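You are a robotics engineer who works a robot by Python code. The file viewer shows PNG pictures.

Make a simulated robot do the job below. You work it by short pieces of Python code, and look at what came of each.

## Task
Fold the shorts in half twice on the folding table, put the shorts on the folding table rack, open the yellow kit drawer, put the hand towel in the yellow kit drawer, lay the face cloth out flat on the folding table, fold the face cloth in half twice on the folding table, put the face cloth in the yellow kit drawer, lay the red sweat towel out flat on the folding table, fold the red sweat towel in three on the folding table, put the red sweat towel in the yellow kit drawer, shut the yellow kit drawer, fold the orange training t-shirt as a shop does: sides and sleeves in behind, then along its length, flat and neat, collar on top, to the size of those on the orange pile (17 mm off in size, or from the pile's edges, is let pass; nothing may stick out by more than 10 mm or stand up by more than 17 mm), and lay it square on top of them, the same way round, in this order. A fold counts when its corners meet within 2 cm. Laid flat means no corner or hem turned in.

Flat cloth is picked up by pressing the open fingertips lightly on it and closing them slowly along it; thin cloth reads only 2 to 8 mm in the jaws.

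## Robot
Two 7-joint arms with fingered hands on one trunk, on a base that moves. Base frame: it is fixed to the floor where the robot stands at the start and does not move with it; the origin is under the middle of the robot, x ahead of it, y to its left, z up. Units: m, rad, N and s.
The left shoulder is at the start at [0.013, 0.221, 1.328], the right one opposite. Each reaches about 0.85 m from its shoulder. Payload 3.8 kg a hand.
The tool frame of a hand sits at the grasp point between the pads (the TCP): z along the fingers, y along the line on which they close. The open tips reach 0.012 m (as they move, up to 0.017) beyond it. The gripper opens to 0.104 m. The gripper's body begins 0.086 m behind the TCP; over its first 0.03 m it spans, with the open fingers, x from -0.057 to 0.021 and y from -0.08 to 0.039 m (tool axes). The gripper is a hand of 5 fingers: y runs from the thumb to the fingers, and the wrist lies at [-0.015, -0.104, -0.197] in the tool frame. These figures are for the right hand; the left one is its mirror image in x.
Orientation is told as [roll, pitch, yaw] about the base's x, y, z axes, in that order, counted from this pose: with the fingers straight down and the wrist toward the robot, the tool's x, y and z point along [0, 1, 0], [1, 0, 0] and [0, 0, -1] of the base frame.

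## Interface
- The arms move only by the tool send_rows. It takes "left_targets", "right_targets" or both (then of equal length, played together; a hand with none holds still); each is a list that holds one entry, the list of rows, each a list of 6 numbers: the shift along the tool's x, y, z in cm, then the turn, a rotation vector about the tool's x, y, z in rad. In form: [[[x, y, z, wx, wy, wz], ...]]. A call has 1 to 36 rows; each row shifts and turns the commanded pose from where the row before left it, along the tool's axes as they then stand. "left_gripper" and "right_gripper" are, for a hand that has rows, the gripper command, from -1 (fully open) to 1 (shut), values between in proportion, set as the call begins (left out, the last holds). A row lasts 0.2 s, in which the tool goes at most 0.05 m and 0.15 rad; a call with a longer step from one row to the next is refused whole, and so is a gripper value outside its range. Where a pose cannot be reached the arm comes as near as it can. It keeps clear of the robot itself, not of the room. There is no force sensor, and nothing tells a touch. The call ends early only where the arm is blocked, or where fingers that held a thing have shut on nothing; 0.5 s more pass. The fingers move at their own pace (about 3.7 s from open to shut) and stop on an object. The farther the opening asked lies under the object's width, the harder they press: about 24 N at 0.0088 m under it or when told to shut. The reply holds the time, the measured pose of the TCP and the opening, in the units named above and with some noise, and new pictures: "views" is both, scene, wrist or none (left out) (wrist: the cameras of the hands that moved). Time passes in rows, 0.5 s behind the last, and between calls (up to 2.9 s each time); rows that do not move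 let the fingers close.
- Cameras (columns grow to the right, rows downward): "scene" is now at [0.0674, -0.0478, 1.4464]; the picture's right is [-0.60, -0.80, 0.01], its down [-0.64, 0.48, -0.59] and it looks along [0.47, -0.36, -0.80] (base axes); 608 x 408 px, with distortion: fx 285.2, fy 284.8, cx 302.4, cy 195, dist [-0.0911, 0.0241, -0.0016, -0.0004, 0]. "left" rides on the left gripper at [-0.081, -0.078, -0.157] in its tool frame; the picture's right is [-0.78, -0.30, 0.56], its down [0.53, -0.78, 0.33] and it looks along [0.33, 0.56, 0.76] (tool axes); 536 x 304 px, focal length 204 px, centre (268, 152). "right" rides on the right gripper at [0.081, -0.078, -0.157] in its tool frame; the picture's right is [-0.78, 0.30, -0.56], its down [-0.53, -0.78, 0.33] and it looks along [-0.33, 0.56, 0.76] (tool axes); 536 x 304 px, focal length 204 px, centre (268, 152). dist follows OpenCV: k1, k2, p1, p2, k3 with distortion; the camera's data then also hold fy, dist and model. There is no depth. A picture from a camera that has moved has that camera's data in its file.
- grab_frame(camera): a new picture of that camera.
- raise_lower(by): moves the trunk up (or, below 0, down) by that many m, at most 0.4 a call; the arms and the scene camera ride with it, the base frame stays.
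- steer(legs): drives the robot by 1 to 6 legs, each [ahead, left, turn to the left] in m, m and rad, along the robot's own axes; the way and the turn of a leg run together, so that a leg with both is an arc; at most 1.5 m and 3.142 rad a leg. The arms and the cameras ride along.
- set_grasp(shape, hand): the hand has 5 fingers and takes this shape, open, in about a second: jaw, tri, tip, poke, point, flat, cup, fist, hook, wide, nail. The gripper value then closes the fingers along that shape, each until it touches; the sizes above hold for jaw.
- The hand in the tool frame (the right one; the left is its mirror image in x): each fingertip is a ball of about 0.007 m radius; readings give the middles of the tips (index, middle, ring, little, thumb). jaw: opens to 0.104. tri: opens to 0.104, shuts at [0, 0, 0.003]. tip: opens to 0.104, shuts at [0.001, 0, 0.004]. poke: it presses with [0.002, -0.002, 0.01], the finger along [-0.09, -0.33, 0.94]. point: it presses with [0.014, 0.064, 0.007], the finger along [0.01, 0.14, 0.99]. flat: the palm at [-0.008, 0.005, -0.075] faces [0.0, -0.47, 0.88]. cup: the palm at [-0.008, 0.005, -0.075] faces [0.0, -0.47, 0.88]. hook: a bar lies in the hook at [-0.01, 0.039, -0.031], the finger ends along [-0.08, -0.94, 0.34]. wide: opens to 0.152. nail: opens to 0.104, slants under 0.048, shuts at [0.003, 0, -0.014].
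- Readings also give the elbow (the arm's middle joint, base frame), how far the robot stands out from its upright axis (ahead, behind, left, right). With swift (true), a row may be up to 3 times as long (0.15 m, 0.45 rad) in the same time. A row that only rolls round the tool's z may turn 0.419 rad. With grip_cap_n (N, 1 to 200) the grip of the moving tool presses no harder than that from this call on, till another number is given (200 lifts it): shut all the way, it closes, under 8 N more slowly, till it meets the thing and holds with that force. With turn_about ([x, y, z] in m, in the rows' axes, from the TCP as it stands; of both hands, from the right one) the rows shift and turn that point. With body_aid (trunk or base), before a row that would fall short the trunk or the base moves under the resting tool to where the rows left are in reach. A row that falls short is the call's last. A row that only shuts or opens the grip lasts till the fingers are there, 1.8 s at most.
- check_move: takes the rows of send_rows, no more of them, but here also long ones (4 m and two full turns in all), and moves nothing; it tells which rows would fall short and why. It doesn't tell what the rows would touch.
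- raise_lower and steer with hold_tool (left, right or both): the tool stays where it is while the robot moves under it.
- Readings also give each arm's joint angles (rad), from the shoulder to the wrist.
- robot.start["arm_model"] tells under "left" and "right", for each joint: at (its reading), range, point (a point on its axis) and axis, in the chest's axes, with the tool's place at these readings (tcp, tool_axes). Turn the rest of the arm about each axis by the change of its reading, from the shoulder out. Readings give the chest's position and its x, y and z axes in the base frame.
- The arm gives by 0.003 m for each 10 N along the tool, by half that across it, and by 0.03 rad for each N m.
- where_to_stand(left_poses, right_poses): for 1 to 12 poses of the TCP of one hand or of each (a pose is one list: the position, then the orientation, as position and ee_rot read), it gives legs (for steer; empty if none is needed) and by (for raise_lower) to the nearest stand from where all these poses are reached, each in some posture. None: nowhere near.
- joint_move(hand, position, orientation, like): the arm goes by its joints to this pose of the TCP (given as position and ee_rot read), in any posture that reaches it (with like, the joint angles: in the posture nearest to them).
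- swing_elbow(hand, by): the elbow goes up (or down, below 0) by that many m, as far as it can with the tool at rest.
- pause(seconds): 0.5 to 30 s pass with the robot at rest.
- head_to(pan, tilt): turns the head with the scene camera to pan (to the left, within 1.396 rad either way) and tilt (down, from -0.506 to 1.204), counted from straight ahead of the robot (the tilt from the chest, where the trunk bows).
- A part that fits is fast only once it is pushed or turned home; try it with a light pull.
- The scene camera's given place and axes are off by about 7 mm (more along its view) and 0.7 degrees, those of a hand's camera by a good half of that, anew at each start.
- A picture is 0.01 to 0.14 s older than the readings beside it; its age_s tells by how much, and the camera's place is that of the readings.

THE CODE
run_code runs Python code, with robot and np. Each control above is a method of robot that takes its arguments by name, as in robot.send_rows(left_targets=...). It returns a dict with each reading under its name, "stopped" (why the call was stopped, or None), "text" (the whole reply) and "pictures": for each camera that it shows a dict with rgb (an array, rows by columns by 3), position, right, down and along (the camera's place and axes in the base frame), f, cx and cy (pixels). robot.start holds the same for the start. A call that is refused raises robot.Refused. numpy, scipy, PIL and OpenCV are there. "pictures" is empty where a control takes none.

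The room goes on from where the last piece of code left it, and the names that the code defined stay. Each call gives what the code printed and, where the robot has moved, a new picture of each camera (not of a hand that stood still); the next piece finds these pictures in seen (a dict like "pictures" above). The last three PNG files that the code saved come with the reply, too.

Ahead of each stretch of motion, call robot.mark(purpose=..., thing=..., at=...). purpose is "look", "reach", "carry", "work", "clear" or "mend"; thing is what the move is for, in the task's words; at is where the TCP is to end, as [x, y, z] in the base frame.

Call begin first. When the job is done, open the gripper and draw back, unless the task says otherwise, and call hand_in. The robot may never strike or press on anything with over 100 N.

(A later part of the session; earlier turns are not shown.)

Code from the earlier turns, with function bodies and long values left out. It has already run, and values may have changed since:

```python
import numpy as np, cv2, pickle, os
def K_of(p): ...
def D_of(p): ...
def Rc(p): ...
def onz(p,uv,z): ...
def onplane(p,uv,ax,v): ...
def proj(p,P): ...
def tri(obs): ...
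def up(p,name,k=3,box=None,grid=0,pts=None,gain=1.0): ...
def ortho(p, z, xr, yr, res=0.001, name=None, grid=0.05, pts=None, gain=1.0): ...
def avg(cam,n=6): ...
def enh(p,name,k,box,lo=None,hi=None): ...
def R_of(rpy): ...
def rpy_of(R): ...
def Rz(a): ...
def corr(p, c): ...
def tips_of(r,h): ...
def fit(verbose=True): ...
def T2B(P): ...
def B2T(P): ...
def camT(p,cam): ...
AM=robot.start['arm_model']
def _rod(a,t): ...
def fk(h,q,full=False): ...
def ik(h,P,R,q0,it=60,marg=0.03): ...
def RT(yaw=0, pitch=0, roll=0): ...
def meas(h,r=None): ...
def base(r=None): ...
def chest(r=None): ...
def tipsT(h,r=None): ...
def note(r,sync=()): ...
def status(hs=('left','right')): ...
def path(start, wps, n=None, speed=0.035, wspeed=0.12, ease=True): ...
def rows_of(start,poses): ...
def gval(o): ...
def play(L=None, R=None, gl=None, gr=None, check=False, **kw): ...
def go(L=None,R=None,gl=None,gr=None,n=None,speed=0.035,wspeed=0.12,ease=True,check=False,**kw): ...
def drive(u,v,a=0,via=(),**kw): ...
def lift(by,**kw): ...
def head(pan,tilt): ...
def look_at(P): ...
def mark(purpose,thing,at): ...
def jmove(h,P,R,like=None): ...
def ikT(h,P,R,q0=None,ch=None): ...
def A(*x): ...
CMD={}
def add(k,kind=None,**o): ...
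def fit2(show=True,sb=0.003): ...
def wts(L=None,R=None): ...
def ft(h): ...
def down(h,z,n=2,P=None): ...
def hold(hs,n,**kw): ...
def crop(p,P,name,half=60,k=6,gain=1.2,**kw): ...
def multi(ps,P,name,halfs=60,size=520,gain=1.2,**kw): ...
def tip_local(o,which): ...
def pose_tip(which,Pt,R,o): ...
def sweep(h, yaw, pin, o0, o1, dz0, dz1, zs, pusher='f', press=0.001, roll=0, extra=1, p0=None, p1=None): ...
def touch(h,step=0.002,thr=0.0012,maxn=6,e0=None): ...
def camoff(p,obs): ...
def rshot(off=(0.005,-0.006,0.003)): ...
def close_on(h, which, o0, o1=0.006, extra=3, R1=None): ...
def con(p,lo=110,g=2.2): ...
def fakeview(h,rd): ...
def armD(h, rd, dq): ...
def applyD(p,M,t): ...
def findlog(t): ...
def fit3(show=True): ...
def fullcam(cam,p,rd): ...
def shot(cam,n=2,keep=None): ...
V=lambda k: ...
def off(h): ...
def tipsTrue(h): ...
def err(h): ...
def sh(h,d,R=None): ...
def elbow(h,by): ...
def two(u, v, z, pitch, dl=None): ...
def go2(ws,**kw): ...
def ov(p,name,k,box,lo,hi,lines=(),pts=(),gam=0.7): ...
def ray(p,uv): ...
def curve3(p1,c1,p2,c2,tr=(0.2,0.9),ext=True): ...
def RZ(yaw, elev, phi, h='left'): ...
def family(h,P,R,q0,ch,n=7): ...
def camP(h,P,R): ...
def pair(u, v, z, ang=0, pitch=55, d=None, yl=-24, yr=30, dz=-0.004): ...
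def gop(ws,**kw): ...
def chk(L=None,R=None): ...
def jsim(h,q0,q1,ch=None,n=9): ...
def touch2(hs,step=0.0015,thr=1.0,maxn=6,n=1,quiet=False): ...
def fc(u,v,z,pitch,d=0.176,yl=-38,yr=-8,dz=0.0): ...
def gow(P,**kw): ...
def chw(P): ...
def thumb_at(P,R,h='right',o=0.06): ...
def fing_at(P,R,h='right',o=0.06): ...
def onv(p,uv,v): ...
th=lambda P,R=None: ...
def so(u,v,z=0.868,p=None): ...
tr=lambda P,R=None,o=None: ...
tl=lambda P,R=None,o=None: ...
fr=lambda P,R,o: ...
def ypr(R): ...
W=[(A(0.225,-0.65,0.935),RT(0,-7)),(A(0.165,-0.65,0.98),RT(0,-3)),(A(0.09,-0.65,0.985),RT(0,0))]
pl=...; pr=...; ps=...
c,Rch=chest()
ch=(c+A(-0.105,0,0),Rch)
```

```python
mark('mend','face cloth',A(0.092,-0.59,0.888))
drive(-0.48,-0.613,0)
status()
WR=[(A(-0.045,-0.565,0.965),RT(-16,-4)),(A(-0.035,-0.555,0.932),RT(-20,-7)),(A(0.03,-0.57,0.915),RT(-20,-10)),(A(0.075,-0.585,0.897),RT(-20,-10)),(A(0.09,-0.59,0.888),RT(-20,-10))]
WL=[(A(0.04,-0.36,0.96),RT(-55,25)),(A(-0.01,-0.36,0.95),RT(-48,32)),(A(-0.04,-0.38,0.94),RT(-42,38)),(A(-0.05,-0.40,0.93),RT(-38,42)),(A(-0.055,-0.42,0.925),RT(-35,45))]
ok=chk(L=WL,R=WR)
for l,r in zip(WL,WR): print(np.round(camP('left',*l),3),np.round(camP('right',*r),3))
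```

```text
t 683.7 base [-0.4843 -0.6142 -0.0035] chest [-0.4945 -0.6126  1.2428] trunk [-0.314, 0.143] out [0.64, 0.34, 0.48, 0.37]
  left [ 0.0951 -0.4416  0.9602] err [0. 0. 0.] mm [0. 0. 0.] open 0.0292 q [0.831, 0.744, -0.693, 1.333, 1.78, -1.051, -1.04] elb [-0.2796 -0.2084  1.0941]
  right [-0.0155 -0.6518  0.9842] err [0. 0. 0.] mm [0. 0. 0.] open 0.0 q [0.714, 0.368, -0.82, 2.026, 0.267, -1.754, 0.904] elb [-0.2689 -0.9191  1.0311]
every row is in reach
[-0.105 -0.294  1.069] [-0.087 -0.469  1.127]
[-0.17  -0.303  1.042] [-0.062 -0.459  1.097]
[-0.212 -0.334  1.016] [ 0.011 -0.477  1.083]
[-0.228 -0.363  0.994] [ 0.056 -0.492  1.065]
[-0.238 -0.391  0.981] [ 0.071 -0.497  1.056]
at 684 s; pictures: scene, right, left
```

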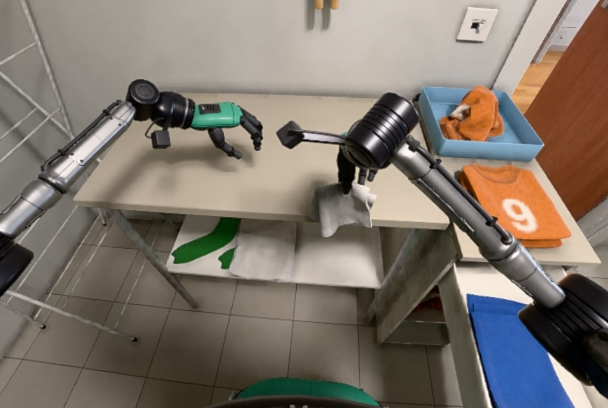

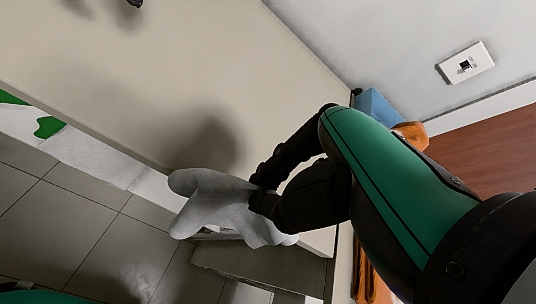

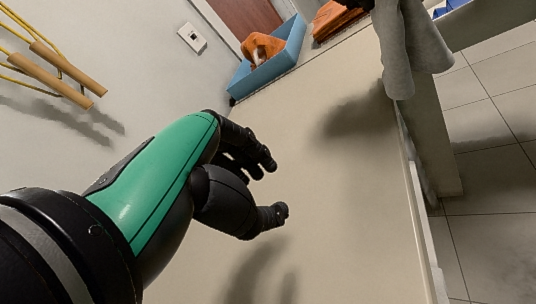

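```python
shot('scene',6,keep='pile1'); shot('left',4,keep='pile1L'); shot('right',4,keep='pile1R')
go(L=WL,R=WR,speed=0.02,gl=gval(0.034))
status()
ps=shot('scene',4); pl=shot('left',4); pr=shot('right',4)
ortho(ps,0.868,(-0.06,0.14),(-0.70,-0.48),0.00025,'a.png',0.02)
up(pl,'b.png',3); up(pr,'c.png',3)
```

```text
t 692.0 base [-0.4841 -0.6142 -0.0035] chest [-0.495  -0.6126  1.2416] trunk [-0.314, 0.143] out [0.63, 0.34, 0.52, 0.35]
  left [-0.055  -0.4204  0.9249] err [-0.0137 -0.4142 -0.1   ] mm [-0.     0.003 -0.002] open 0.0324 q [-0.456, 0.833, -0.012, 2.115, 2.169, -0.206, -1.496] elb [-0.5257 -0.1762  1.0539]
  right [ 0.0897 -0.5896  0.8886] err [-0.3253  0.3823  0.6   ] mm [-0.001 -0.001  0.003] open 0.0 q [1.011, 0.03, -1.03, 1.126, 0.351, -1.518, 1.203] elb [-0.2078 -0.8171  1.0828]
at 692 s; pictures: scene, right, left, a.png, b.png, c.png
```

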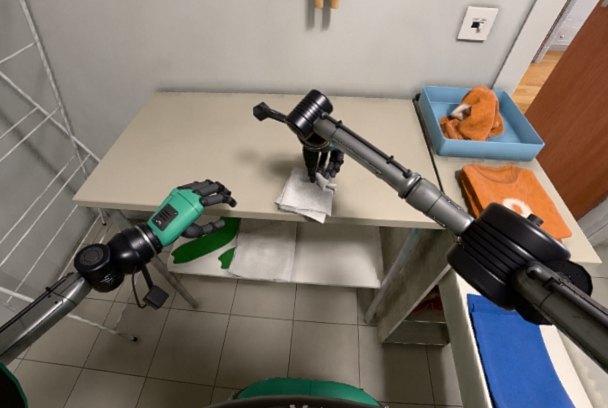

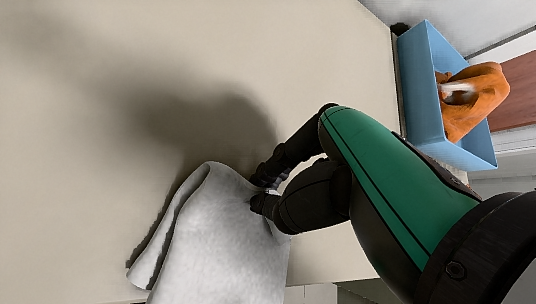

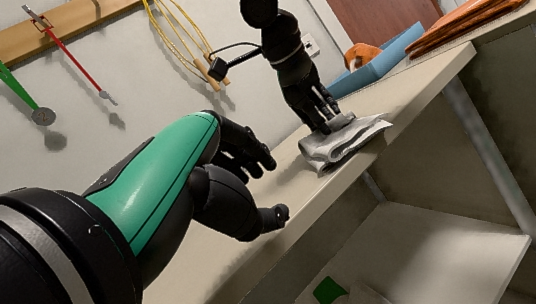

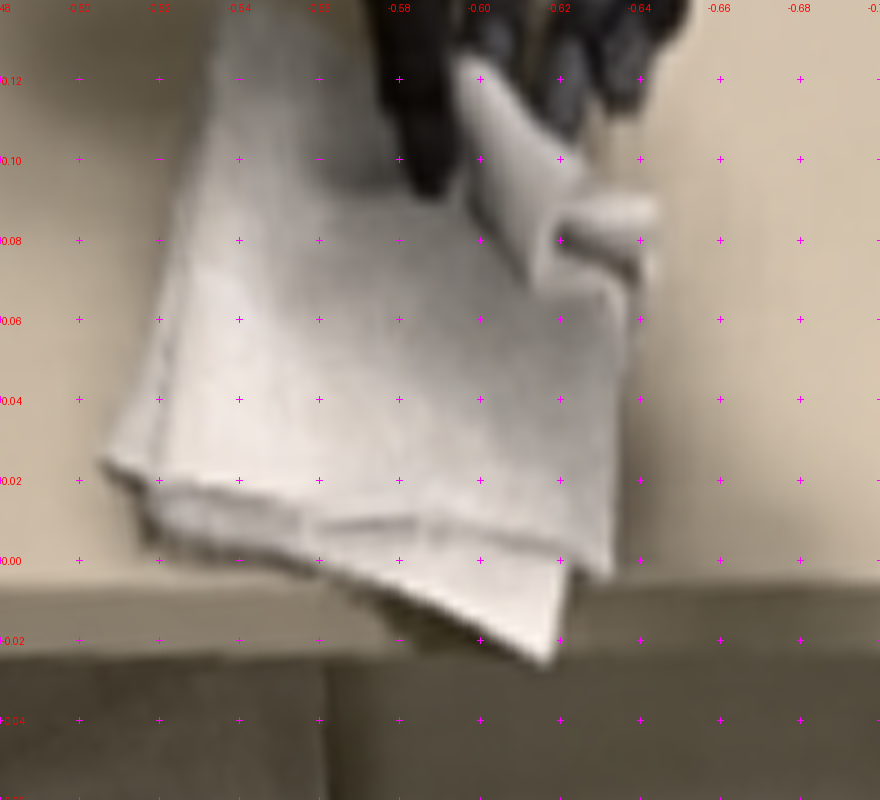

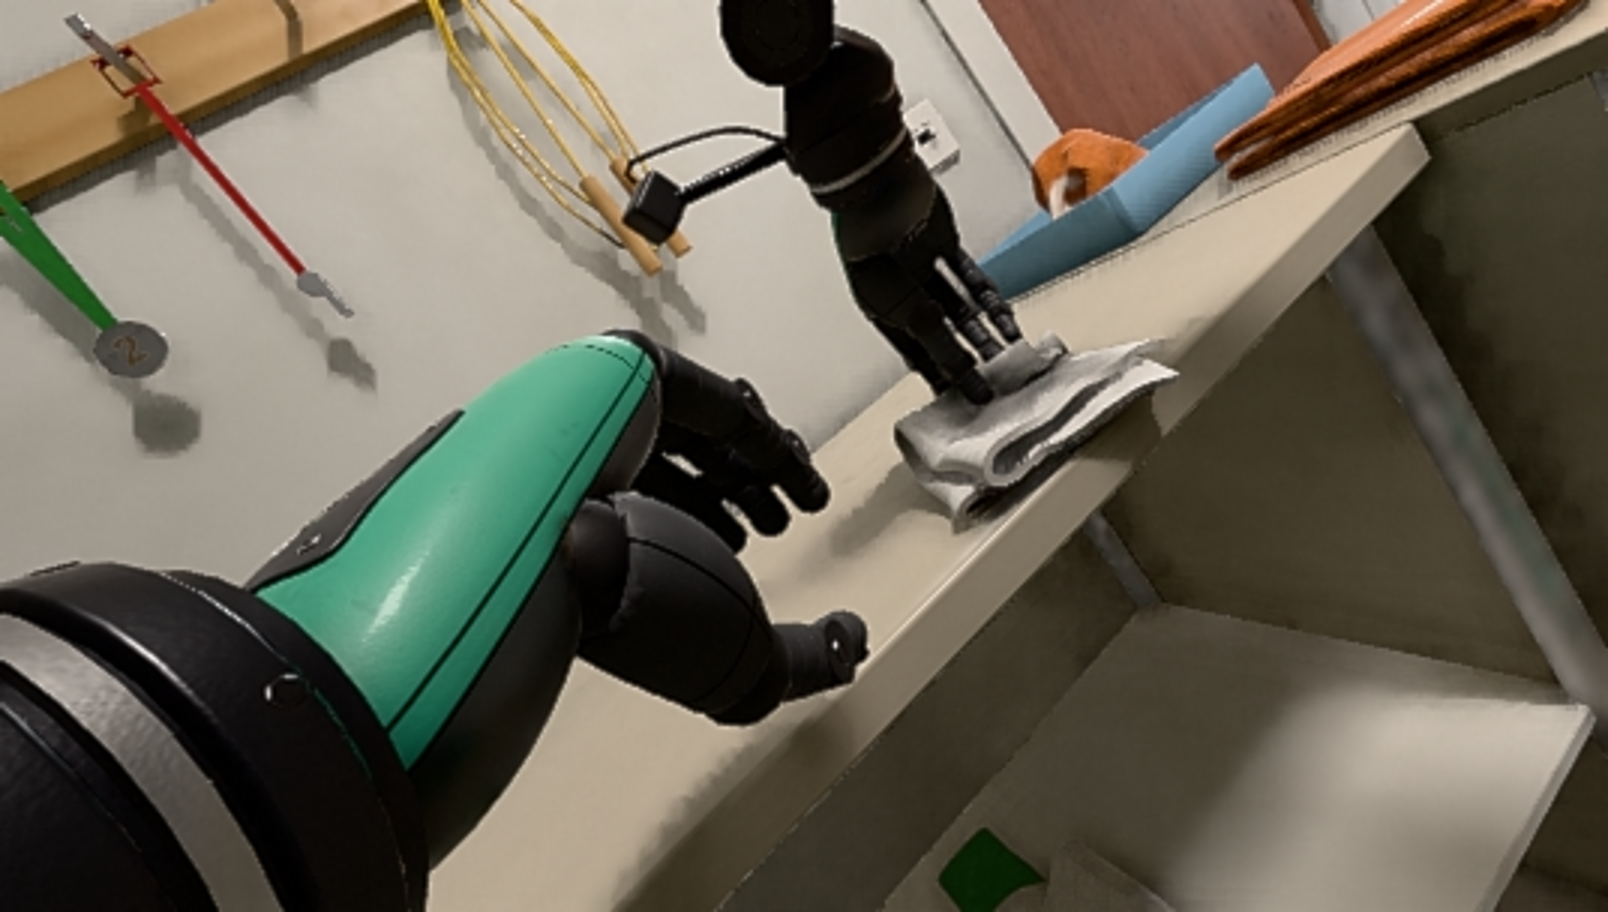

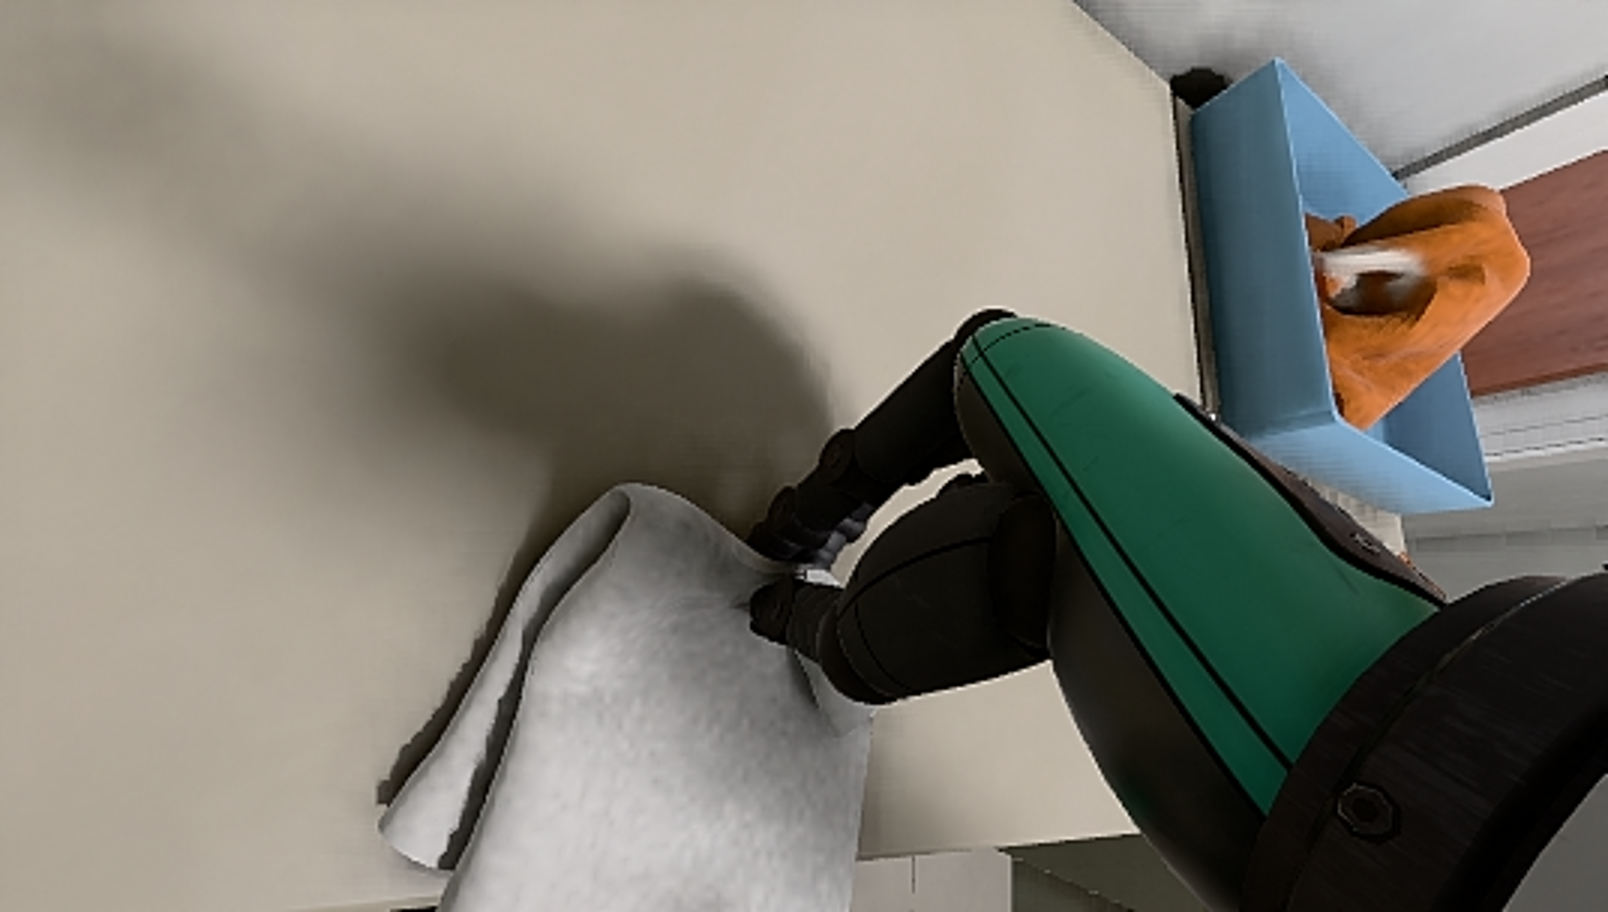

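```python
up(pl,'a.png',11,(292,100,400,185),5,gain=1.2)
up(ps,'b.png',12,(270,170,345,230),5)
for nm,o in dict(A=[(ps,so(-0.0265,-0.616,0.868)),(pl,(393,125))],C=[(ps,so(-0.005,-0.633,0.868)),(pl,(388,113.5))]).items(): print(nm,tri(o))
print(off('left'),tipsTrue('left'))
```

```text
A (array([-0.0206, -0.616 ,  0.8599]), [array([-0.1, -0.1]), array([ 0.3, -0. ])])
C (array([-0.0075, -0.6328,  0.8714]), [array([-0., -0.]), array([ 0.1, -0. ])])
[-0.0007  0.     -0.0017] [[-0.0424 -0.4366  0.9375]
 [-0.033  -0.4232  0.9375]
 [-0.0255 -0.4074  0.9401]
 [-0.0225 -0.3923  0.95  ]
 [-0.0684 -0.4117  0.9041]]
at 692 s; pictures: a.png, b.png
```

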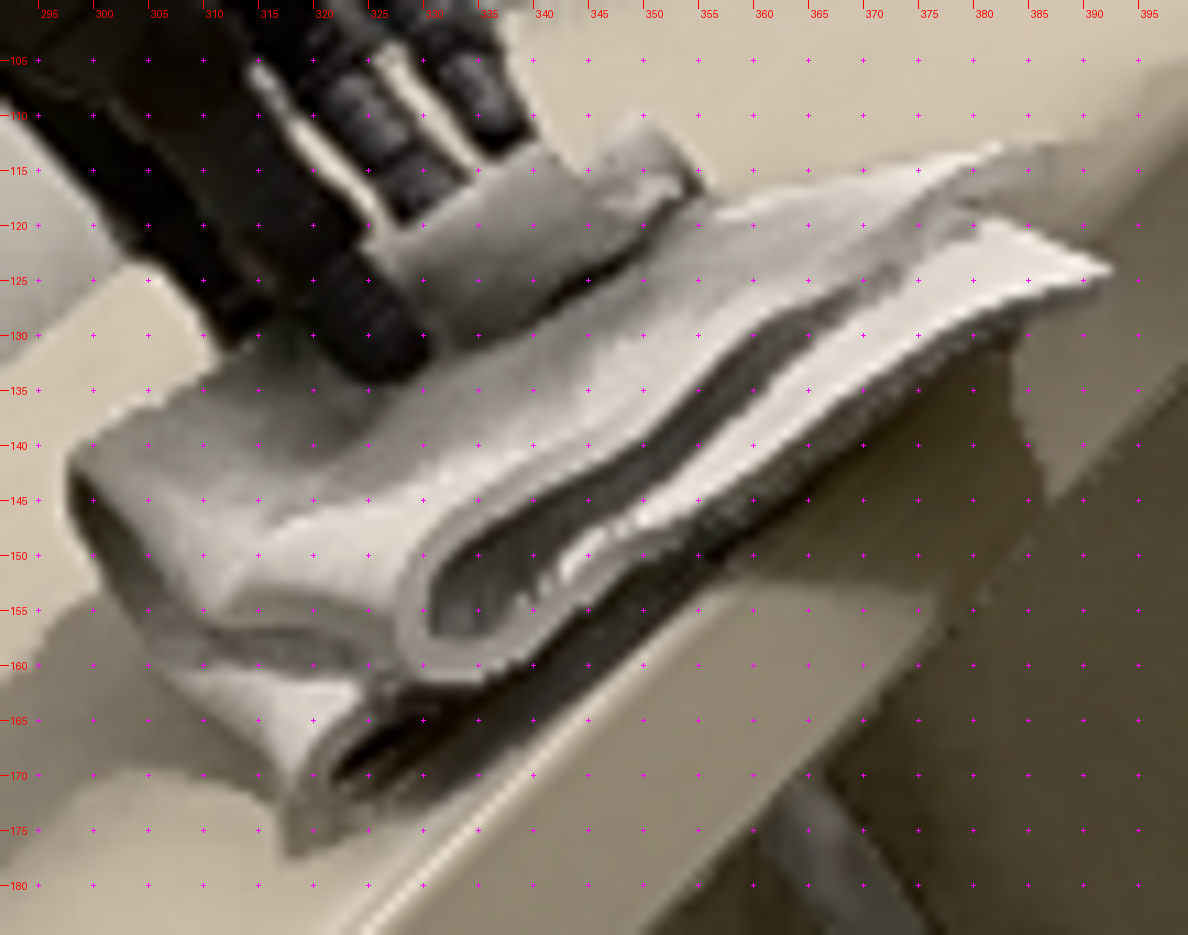

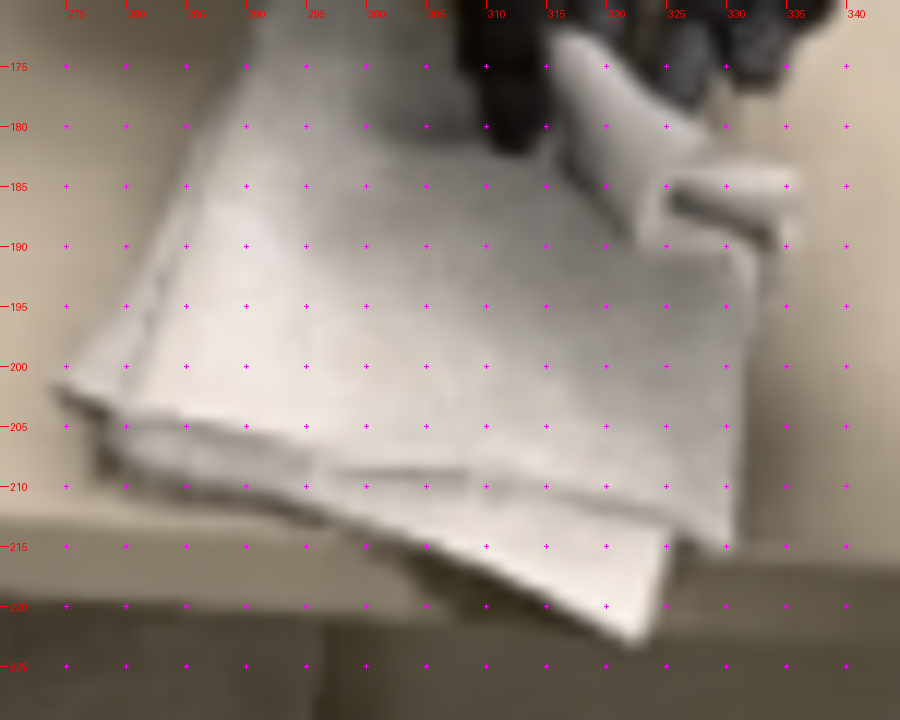

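```python
R1=RT(-6,70)
Pp=A(-0.0075,-0.606,0.8625)
T1=Pp-off('left')-R1@A(0,0,0.0035)
T0=T1-R1@A(0,0.007,0)
WL=[(A(-0.06,-0.53,0.885),RT(-18,62)),(T0+A(-0.035,0.003,0.002),R1),(T0,R1)]
if chk(L=WL):
    mark('reach','face cloth',T0)
    go(L=WL,speed=0.025,gl=gval(0.02))
    status(['left']); print(tipsTrue('left'))
    ps=shot('scene',4); pl=shot('left',4)
    up(pl,'a.png',9,(220,130,340,230),10,gain=1.3); up(ps,'b.png',10,(270,170,350,240),5,gain=1.3)
```

```text
left hand would fall short: row 2, 3 (row 2: the arm would meet the robot's body; short by 0.077 m and 0.244 rad; another posture of the arm reaches the last pose; with body_aid the robot looks for a place from which the rows are in reach)
at 692 s; pictures: scene
```

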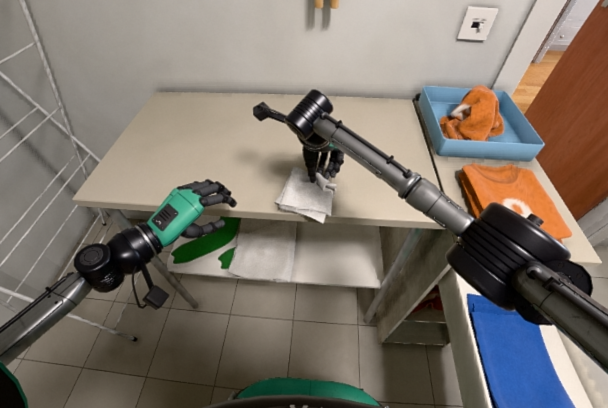

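```python
for yaw,pit in[(-15,66),(-22,66),(-30,66),(-20,56),(-10,55)]:
    R1=RT(yaw,pit); T1=Pp-off('left')-R1@A(0,0,0.0035); T0=T1-R1@A(0,0.007,0)
    WL=[(A(-0.045,-0.53,0.885),RT((yaw-35)/2,(pit+50)/2)),(T0+A(-0.025,0.008,0.002),R1),(T0,R1)]
    print(yaw,pit); chk(L=WL)
```

```text
-15 66
left hand would fall short: row 2, 3 (row 2: the arm would meet the robot's body; short by 0.053 m and 0.157 rad; another posture of the arm reaches the last pose; with body_aid the robot looks for a place from which the rows are in reach)
-22 66
left hand would fall short: row 2 (row 2: the arm would meet the robot's body; short by 0.034 m and 0.087 rad; another posture of the arm reaches the last pose; with body_aid the robot looks for a place from which the rows are in reach)
-30 66
every row is in reach
-20 56
left hand would fall short: row 2 (row 2: the arm would meet the robot's body; short by 0.022 m and 0.052 rad; another posture of the arm reaches the last pose; with body_aid the robot looks for a place from which the rows are in reach)
-10 55
left hand would fall short: row 2, 3 (row 2: the arm would meet the robot's body; short by 0.044 m and 0.14 rad; another posture of the arm reaches the last pose; with body_aid the robot looks for a place from which the rows are in reach)
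at 692 s; pictures: scene
```

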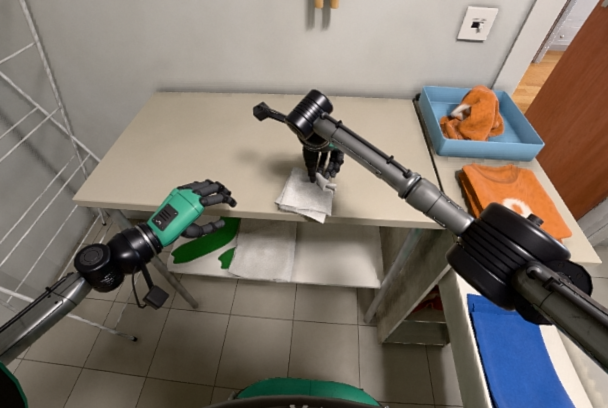

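```python
Pp=A(-0.008,-0.606,0.8625)
R1=RT(-30,66); T1=Pp-off('left')-R1@A(0,0,0.0035); T0=T1-R1@A(0,0.007,0)
WL=[(A(-0.045,-0.53,0.885),RT(-32,58)),(T0+A(-0.025,0.008,0.002),R1),(T0,R1)]
if chk(L=WL):
    mark('reach','face cloth',T0)
    go(L=WL,speed=0.025,gl=gval(0.02))
    status(['left']); print(tipsTrue('left'))
    ps=shot('scene',4); pl=shot('left',4)
    up(pl,'a.png',9,(220,130,340,230),10,gain=1.3); up(ps,'b.png',10,(270,170,350,240),5,gain=1.3)
```

```text
every row is in reach
t 694.7 base [-0.4841 -0.6142 -0.0035] chest [-0.4956 -0.6127  1.2432] trunk [-0.314, 0.143] out [0.63, 0.34, 0.36, 0.35]
  left [-0.0129 -0.6028  0.8595] err [-0.2845  0.1839  0.2743] mm [0.002 0.001 0.003] open 0.0204 q [-0.202, -0.031, -0.216, 1.576, 2.477, -0.552, -2.566] elb [-0.5014 -0.4066  0.952 ]
[[-0.0075 -0.614   0.8716]
 [ 0.0009 -0.5994  0.8715]
 [ 0.0063 -0.5839  0.8752]
 [ 0.0046 -0.5654  0.8808]
 [-0.0178 -0.6015  0.8401]]
at 695 s; pictures: scene, left, a.png, b.png
```

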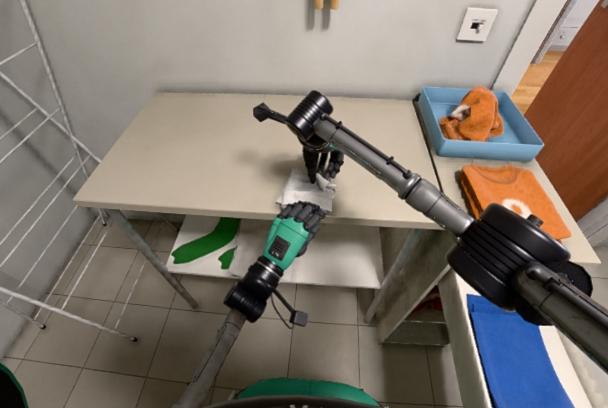

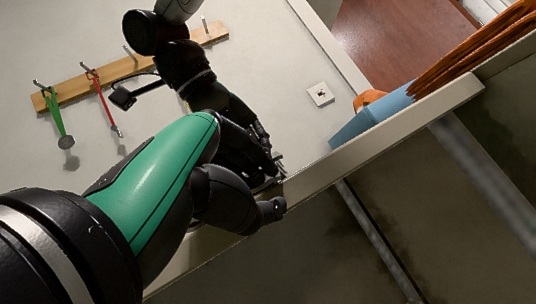

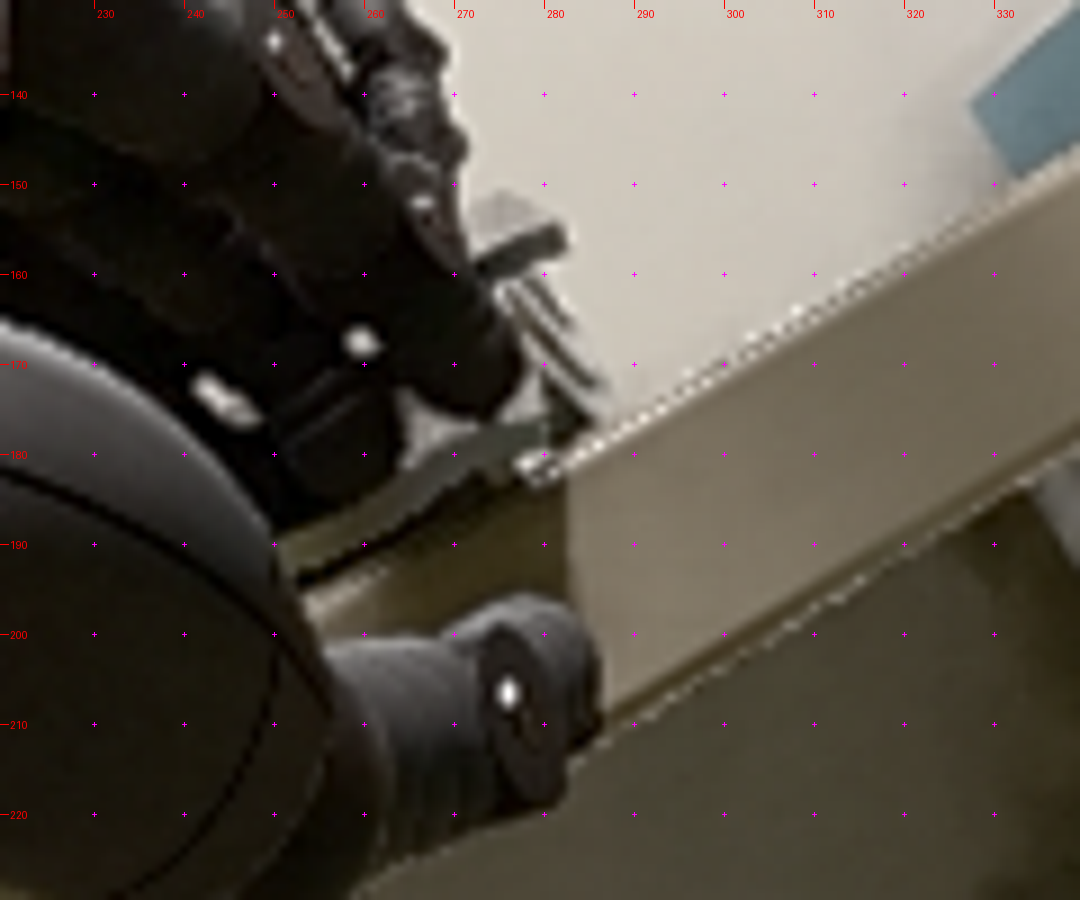

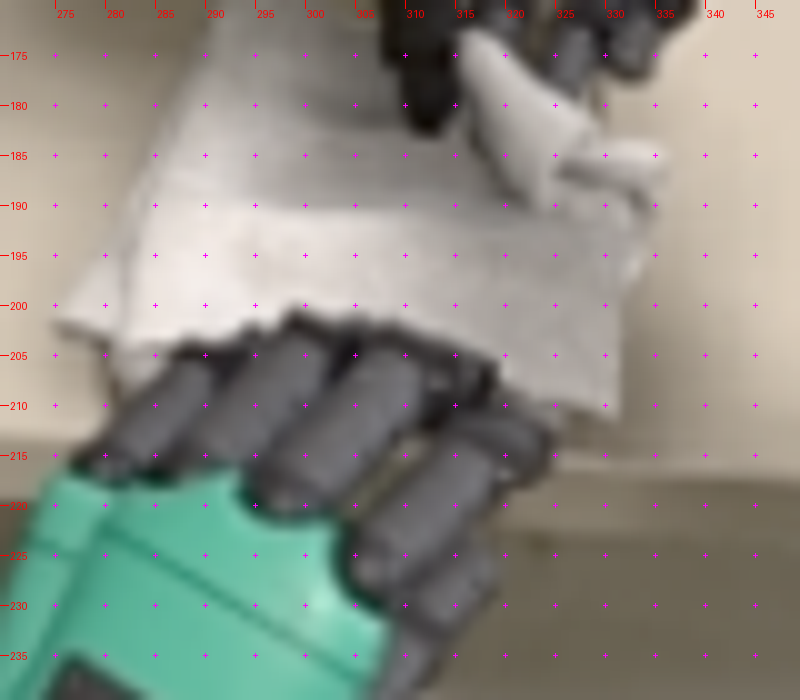

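```python
print(pl['position'])
for uv in[(280.5,178),(282,156),(278,182.5)]:
    for v in(-0.613,-0.618,-0.623,-0.635): print(uv,v,np.round(onplane(pl,uv,1,v),4))
print(proj(pl,A(-0.0206,-0.616,0.86)),proj(pl,tipsTrue('left')))
```

```text
[-0.2067 -0.5851  0.8492]
(280.5, 178) -0.613 [-0.0374 -0.613   0.8584]
(280.5, 178) -0.618 [-0.0071 -0.618   0.86  ]
(280.5, 178) -0.623 [ 0.0232 -0.623   0.8617]
(280.5, 178) -0.635 [ 0.096  -0.635   0.8657]
(282, 156) -0.613 [-0.0846 -0.613   0.867 ]
(282, 156) -0.618 [-0.0628 -0.618   0.8702]
(282, 156) -0.623 [-0.0409 -0.623   0.8734]
(282, 156) -0.635 [ 0.0116 -0.635   0.8811]
(278, 182.5) -0.613 [-0.0114 -0.613   0.8573]
(278, 182.5) -0.618 [ 0.0236 -0.618   0.8588]
(278, 182.5) -0.623 [ 0.0586 -0.623   0.8602]
(278, 182.5) -0.635 [ 0.1425 -0.635   0.8637]
[280.3544 177.2001] [[271.1389 169.7697]
 [258.2567 178.2332]
 [243.2605 183.2491]
 [224.3439 187.2849]
 [277.4762 204.8068]]
at 695 s; pictures: none, as the robot has not moved
```

```python
T1b=T0+R1@A(0,0.0055,0)+A(0.0005,0,0)
go(L=[(T1b,R1)],n=4,ease=False,gl=1.0)
hold(['left'],4)
status(['left']); print(tipsTrue('left'))
ps=shot('scene',4); pl=shot('left',4)
up(pl,'a.png',9,(220,130,340,230),10,gain=1.3); up(ps,'b.png',10,(270,170,350,240),5,gain=1.3)
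```

```text
t 696.8 base [-0.4841 -0.6142 -0.0035] chest [-0.4961 -0.6127  1.2431] trunk [-0.314, 0.143] out [0.63, 0.34, 0.36, 0.35]
  left [-0.011  -0.6037  0.8674] err [-0.8527  0.3718  3.1498] mm [ 0.002 -0.007 -0.   ] open 0.0 q [-0.201, -0.028, -0.222, 1.593, 2.468, -0.538, -2.557] elb [-0.5015 -0.4069  0.951 ]
[[-0.0131 -0.6107  0.8636]
 [ 0.0002 -0.5999  0.8679]
 [ 0.0029 -0.5815  0.867 ]
 [ 0.0011 -0.5627  0.8732]
 [-0.0088 -0.6045  0.8682]]
at 697 s; pictures: scene, left, a.png, b.png
```

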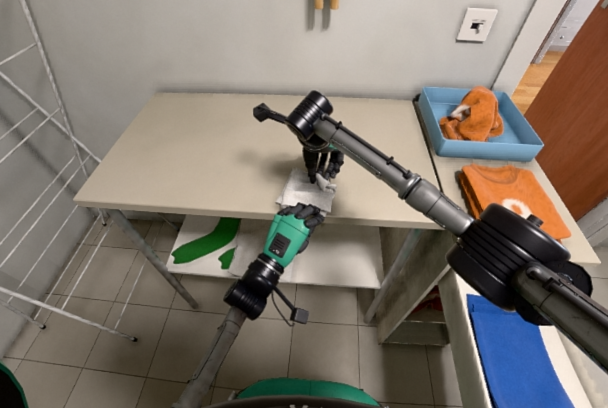

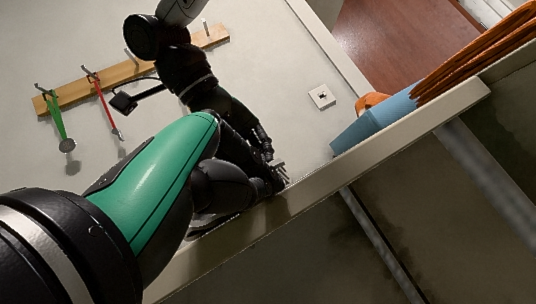

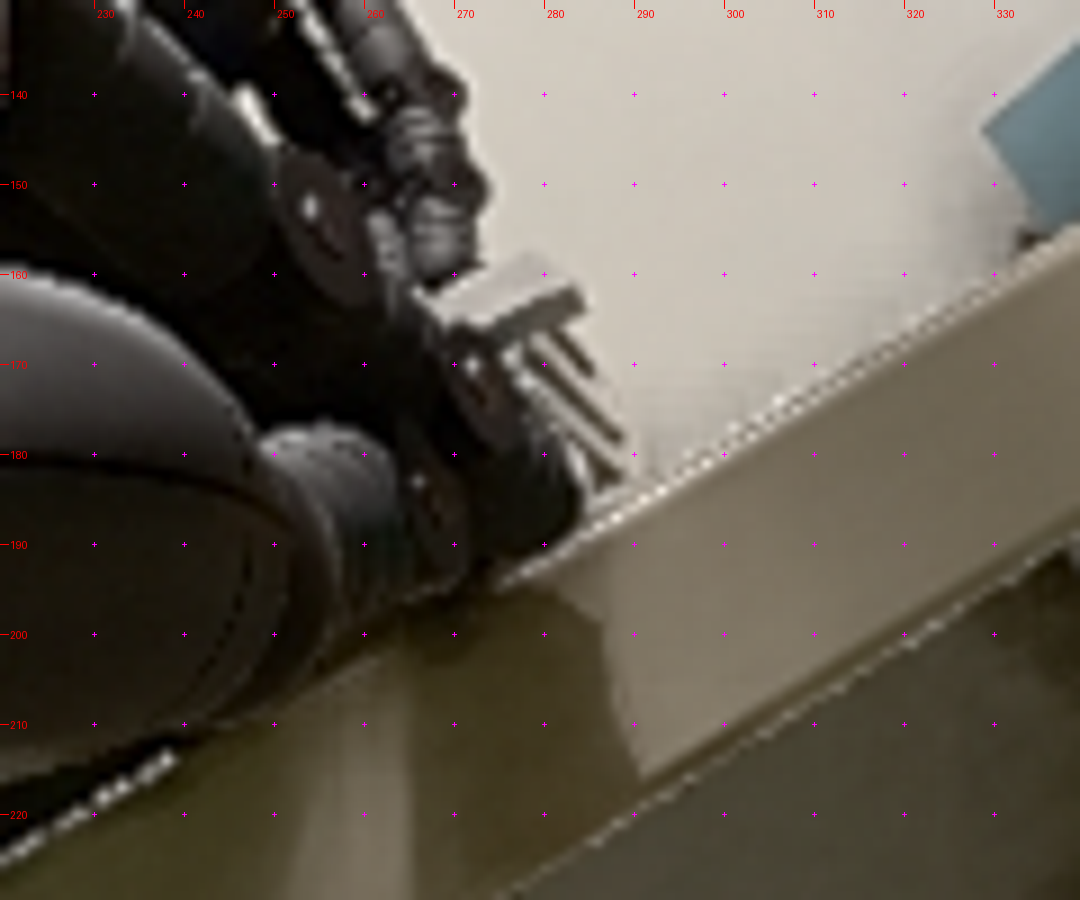

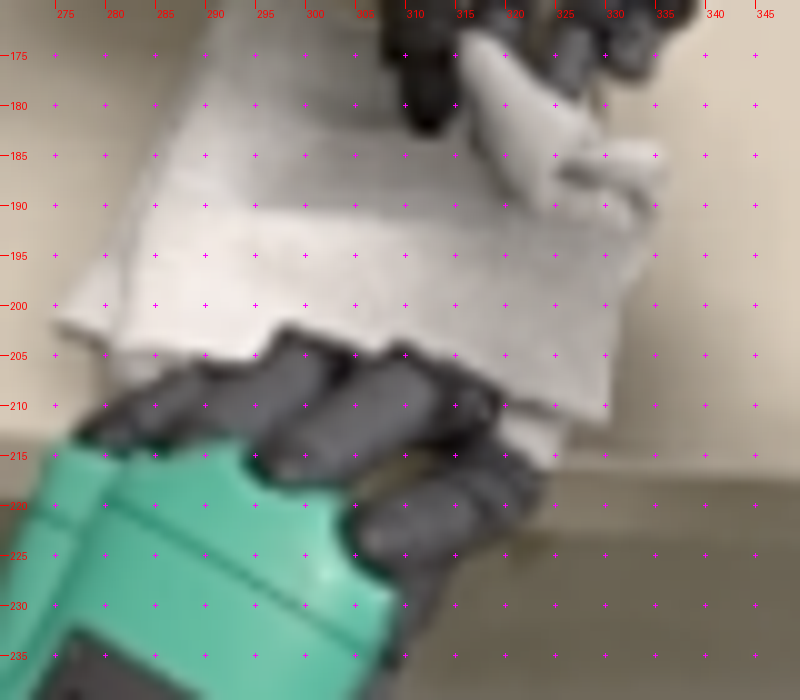

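```python
go(L=[(CMD['left'][0]+A(-0.004,0.002,0.008),R1),(CMD['left'][0]+A(-0.022,0.014,0.022),RT(-34,60))],speed=0.015)
status(['left']); print(tipsTrue('left'))
ps=shot('scene',4); pl=shot('left',4)
up(pl,'a.png',8,(220,120,350,230),10,gain=1.3); up(ps,'b.png',10,(270,170,350,240),5,gain=1.3)
```

```text
t 697.9 base [-0.4841 -0.6142 -0.0035] chest [-0.4954 -0.6126  1.2431] trunk [-0.314, 0.143] out [0.63, 0.34, 0.36, 0.35]
  left [-0.033  -0.5905  0.8858] err [-0.8282 -0.4078 -0.4502] mm [ 0.001 -0.     0.003] open 0.0 q [-0.244, 0.197, -0.319, 1.817, 2.417, -0.323, -2.33] elb [-0.514  -0.3435  0.957 ]
[[-0.0359 -0.598   0.881 ]
 [-0.0209 -0.5852  0.8842]
 [-0.0219 -0.5673  0.8816]
 [-0.0173 -0.5505  0.8923]
 [-0.0301 -0.5903  0.887 ]]
at 699 s; pictures: scene, left, a.png, b.png
```

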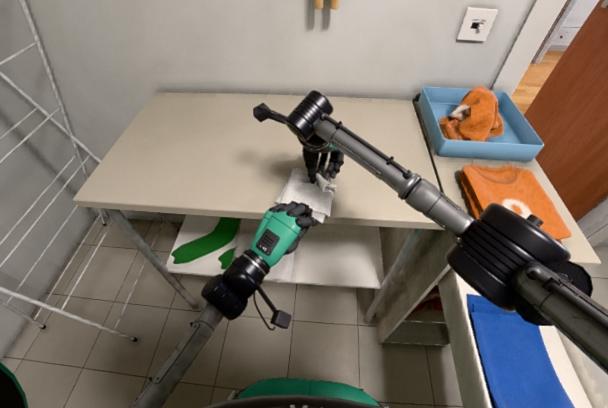

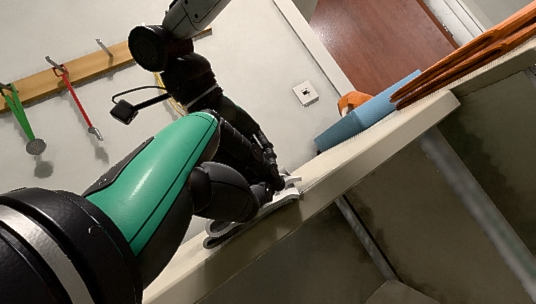

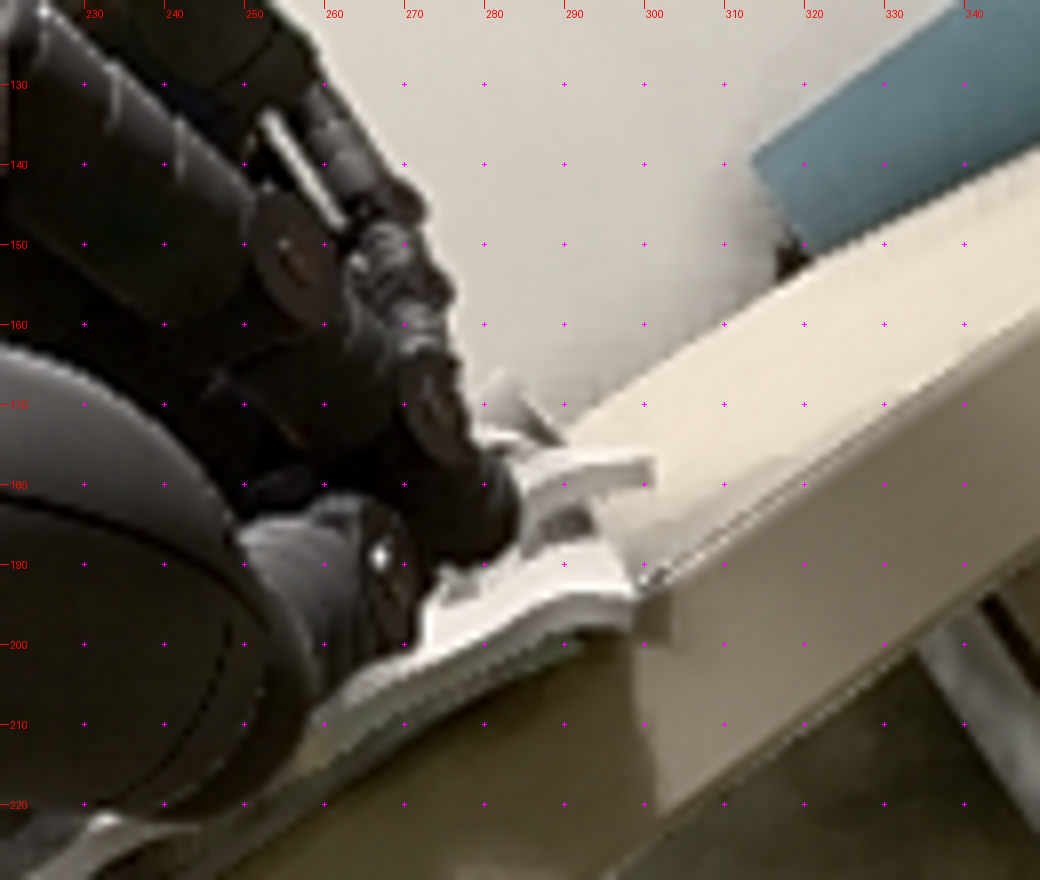

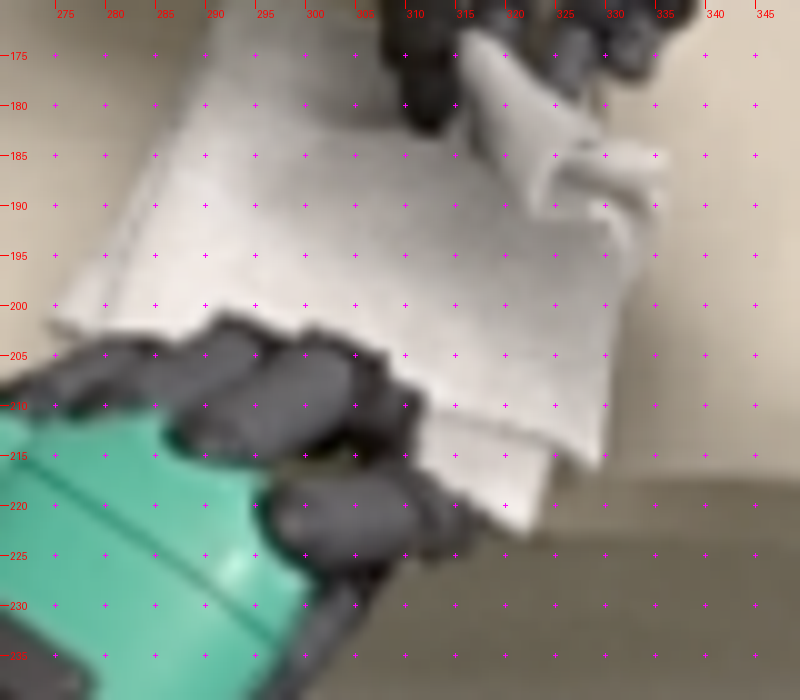

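```python
WR=[(CMD['right'][0]+A(-0.017,0.003,-0.001),CMD['right'][1])]
WL=[(CMD['left'][0]+A(-0.025,0.04,0.005),RT(-40,58))]
if chk(L=WL,R=WR):
    mark('mend','face cloth',WR[-1][0])
    go(L=WL,R=WR,n=6,gl=gval(0.026))
    status()
    ps=shot('scene',4); pl=shot('left',4)
    up(pl,'a.png',8,(230,110,360,220),10,gain=1.3); up(ps,'b.png',10,(270,170,350,240),5,gain=1.3)
```

```text
every row is in reach
t 700.5 base [-0.4841 -0.6142 -0.0035] chest [-0.4953 -0.6127  1.2427] trunk [-0.314, 0.143] out [0.61, 0.34, 0.4, 0.35]
  left [-0.0571 -0.5503  0.8915] err [ 0.039  -0.2305  0.2498] mm [-0.001  0.001  0.003] open 0.0248 q [-0.295, 0.398, -0.272, 1.906, 2.4, -0.382, -2.142] elb [-0.5211 -0.2854  0.975 ]
  right [ 0.0725 -0.5874  0.8879] err [-0.4932 -0.3722  0.9   ] mm [-0.001 -0.003  0.003] open 0.0 q [0.974, 0.056, -1.038, 1.215, 0.337, -1.56, 1.234] elb [-0.2134 -0.8254  1.0749]
at 701 s; pictures: scene, right, left, a.png, b.png
```

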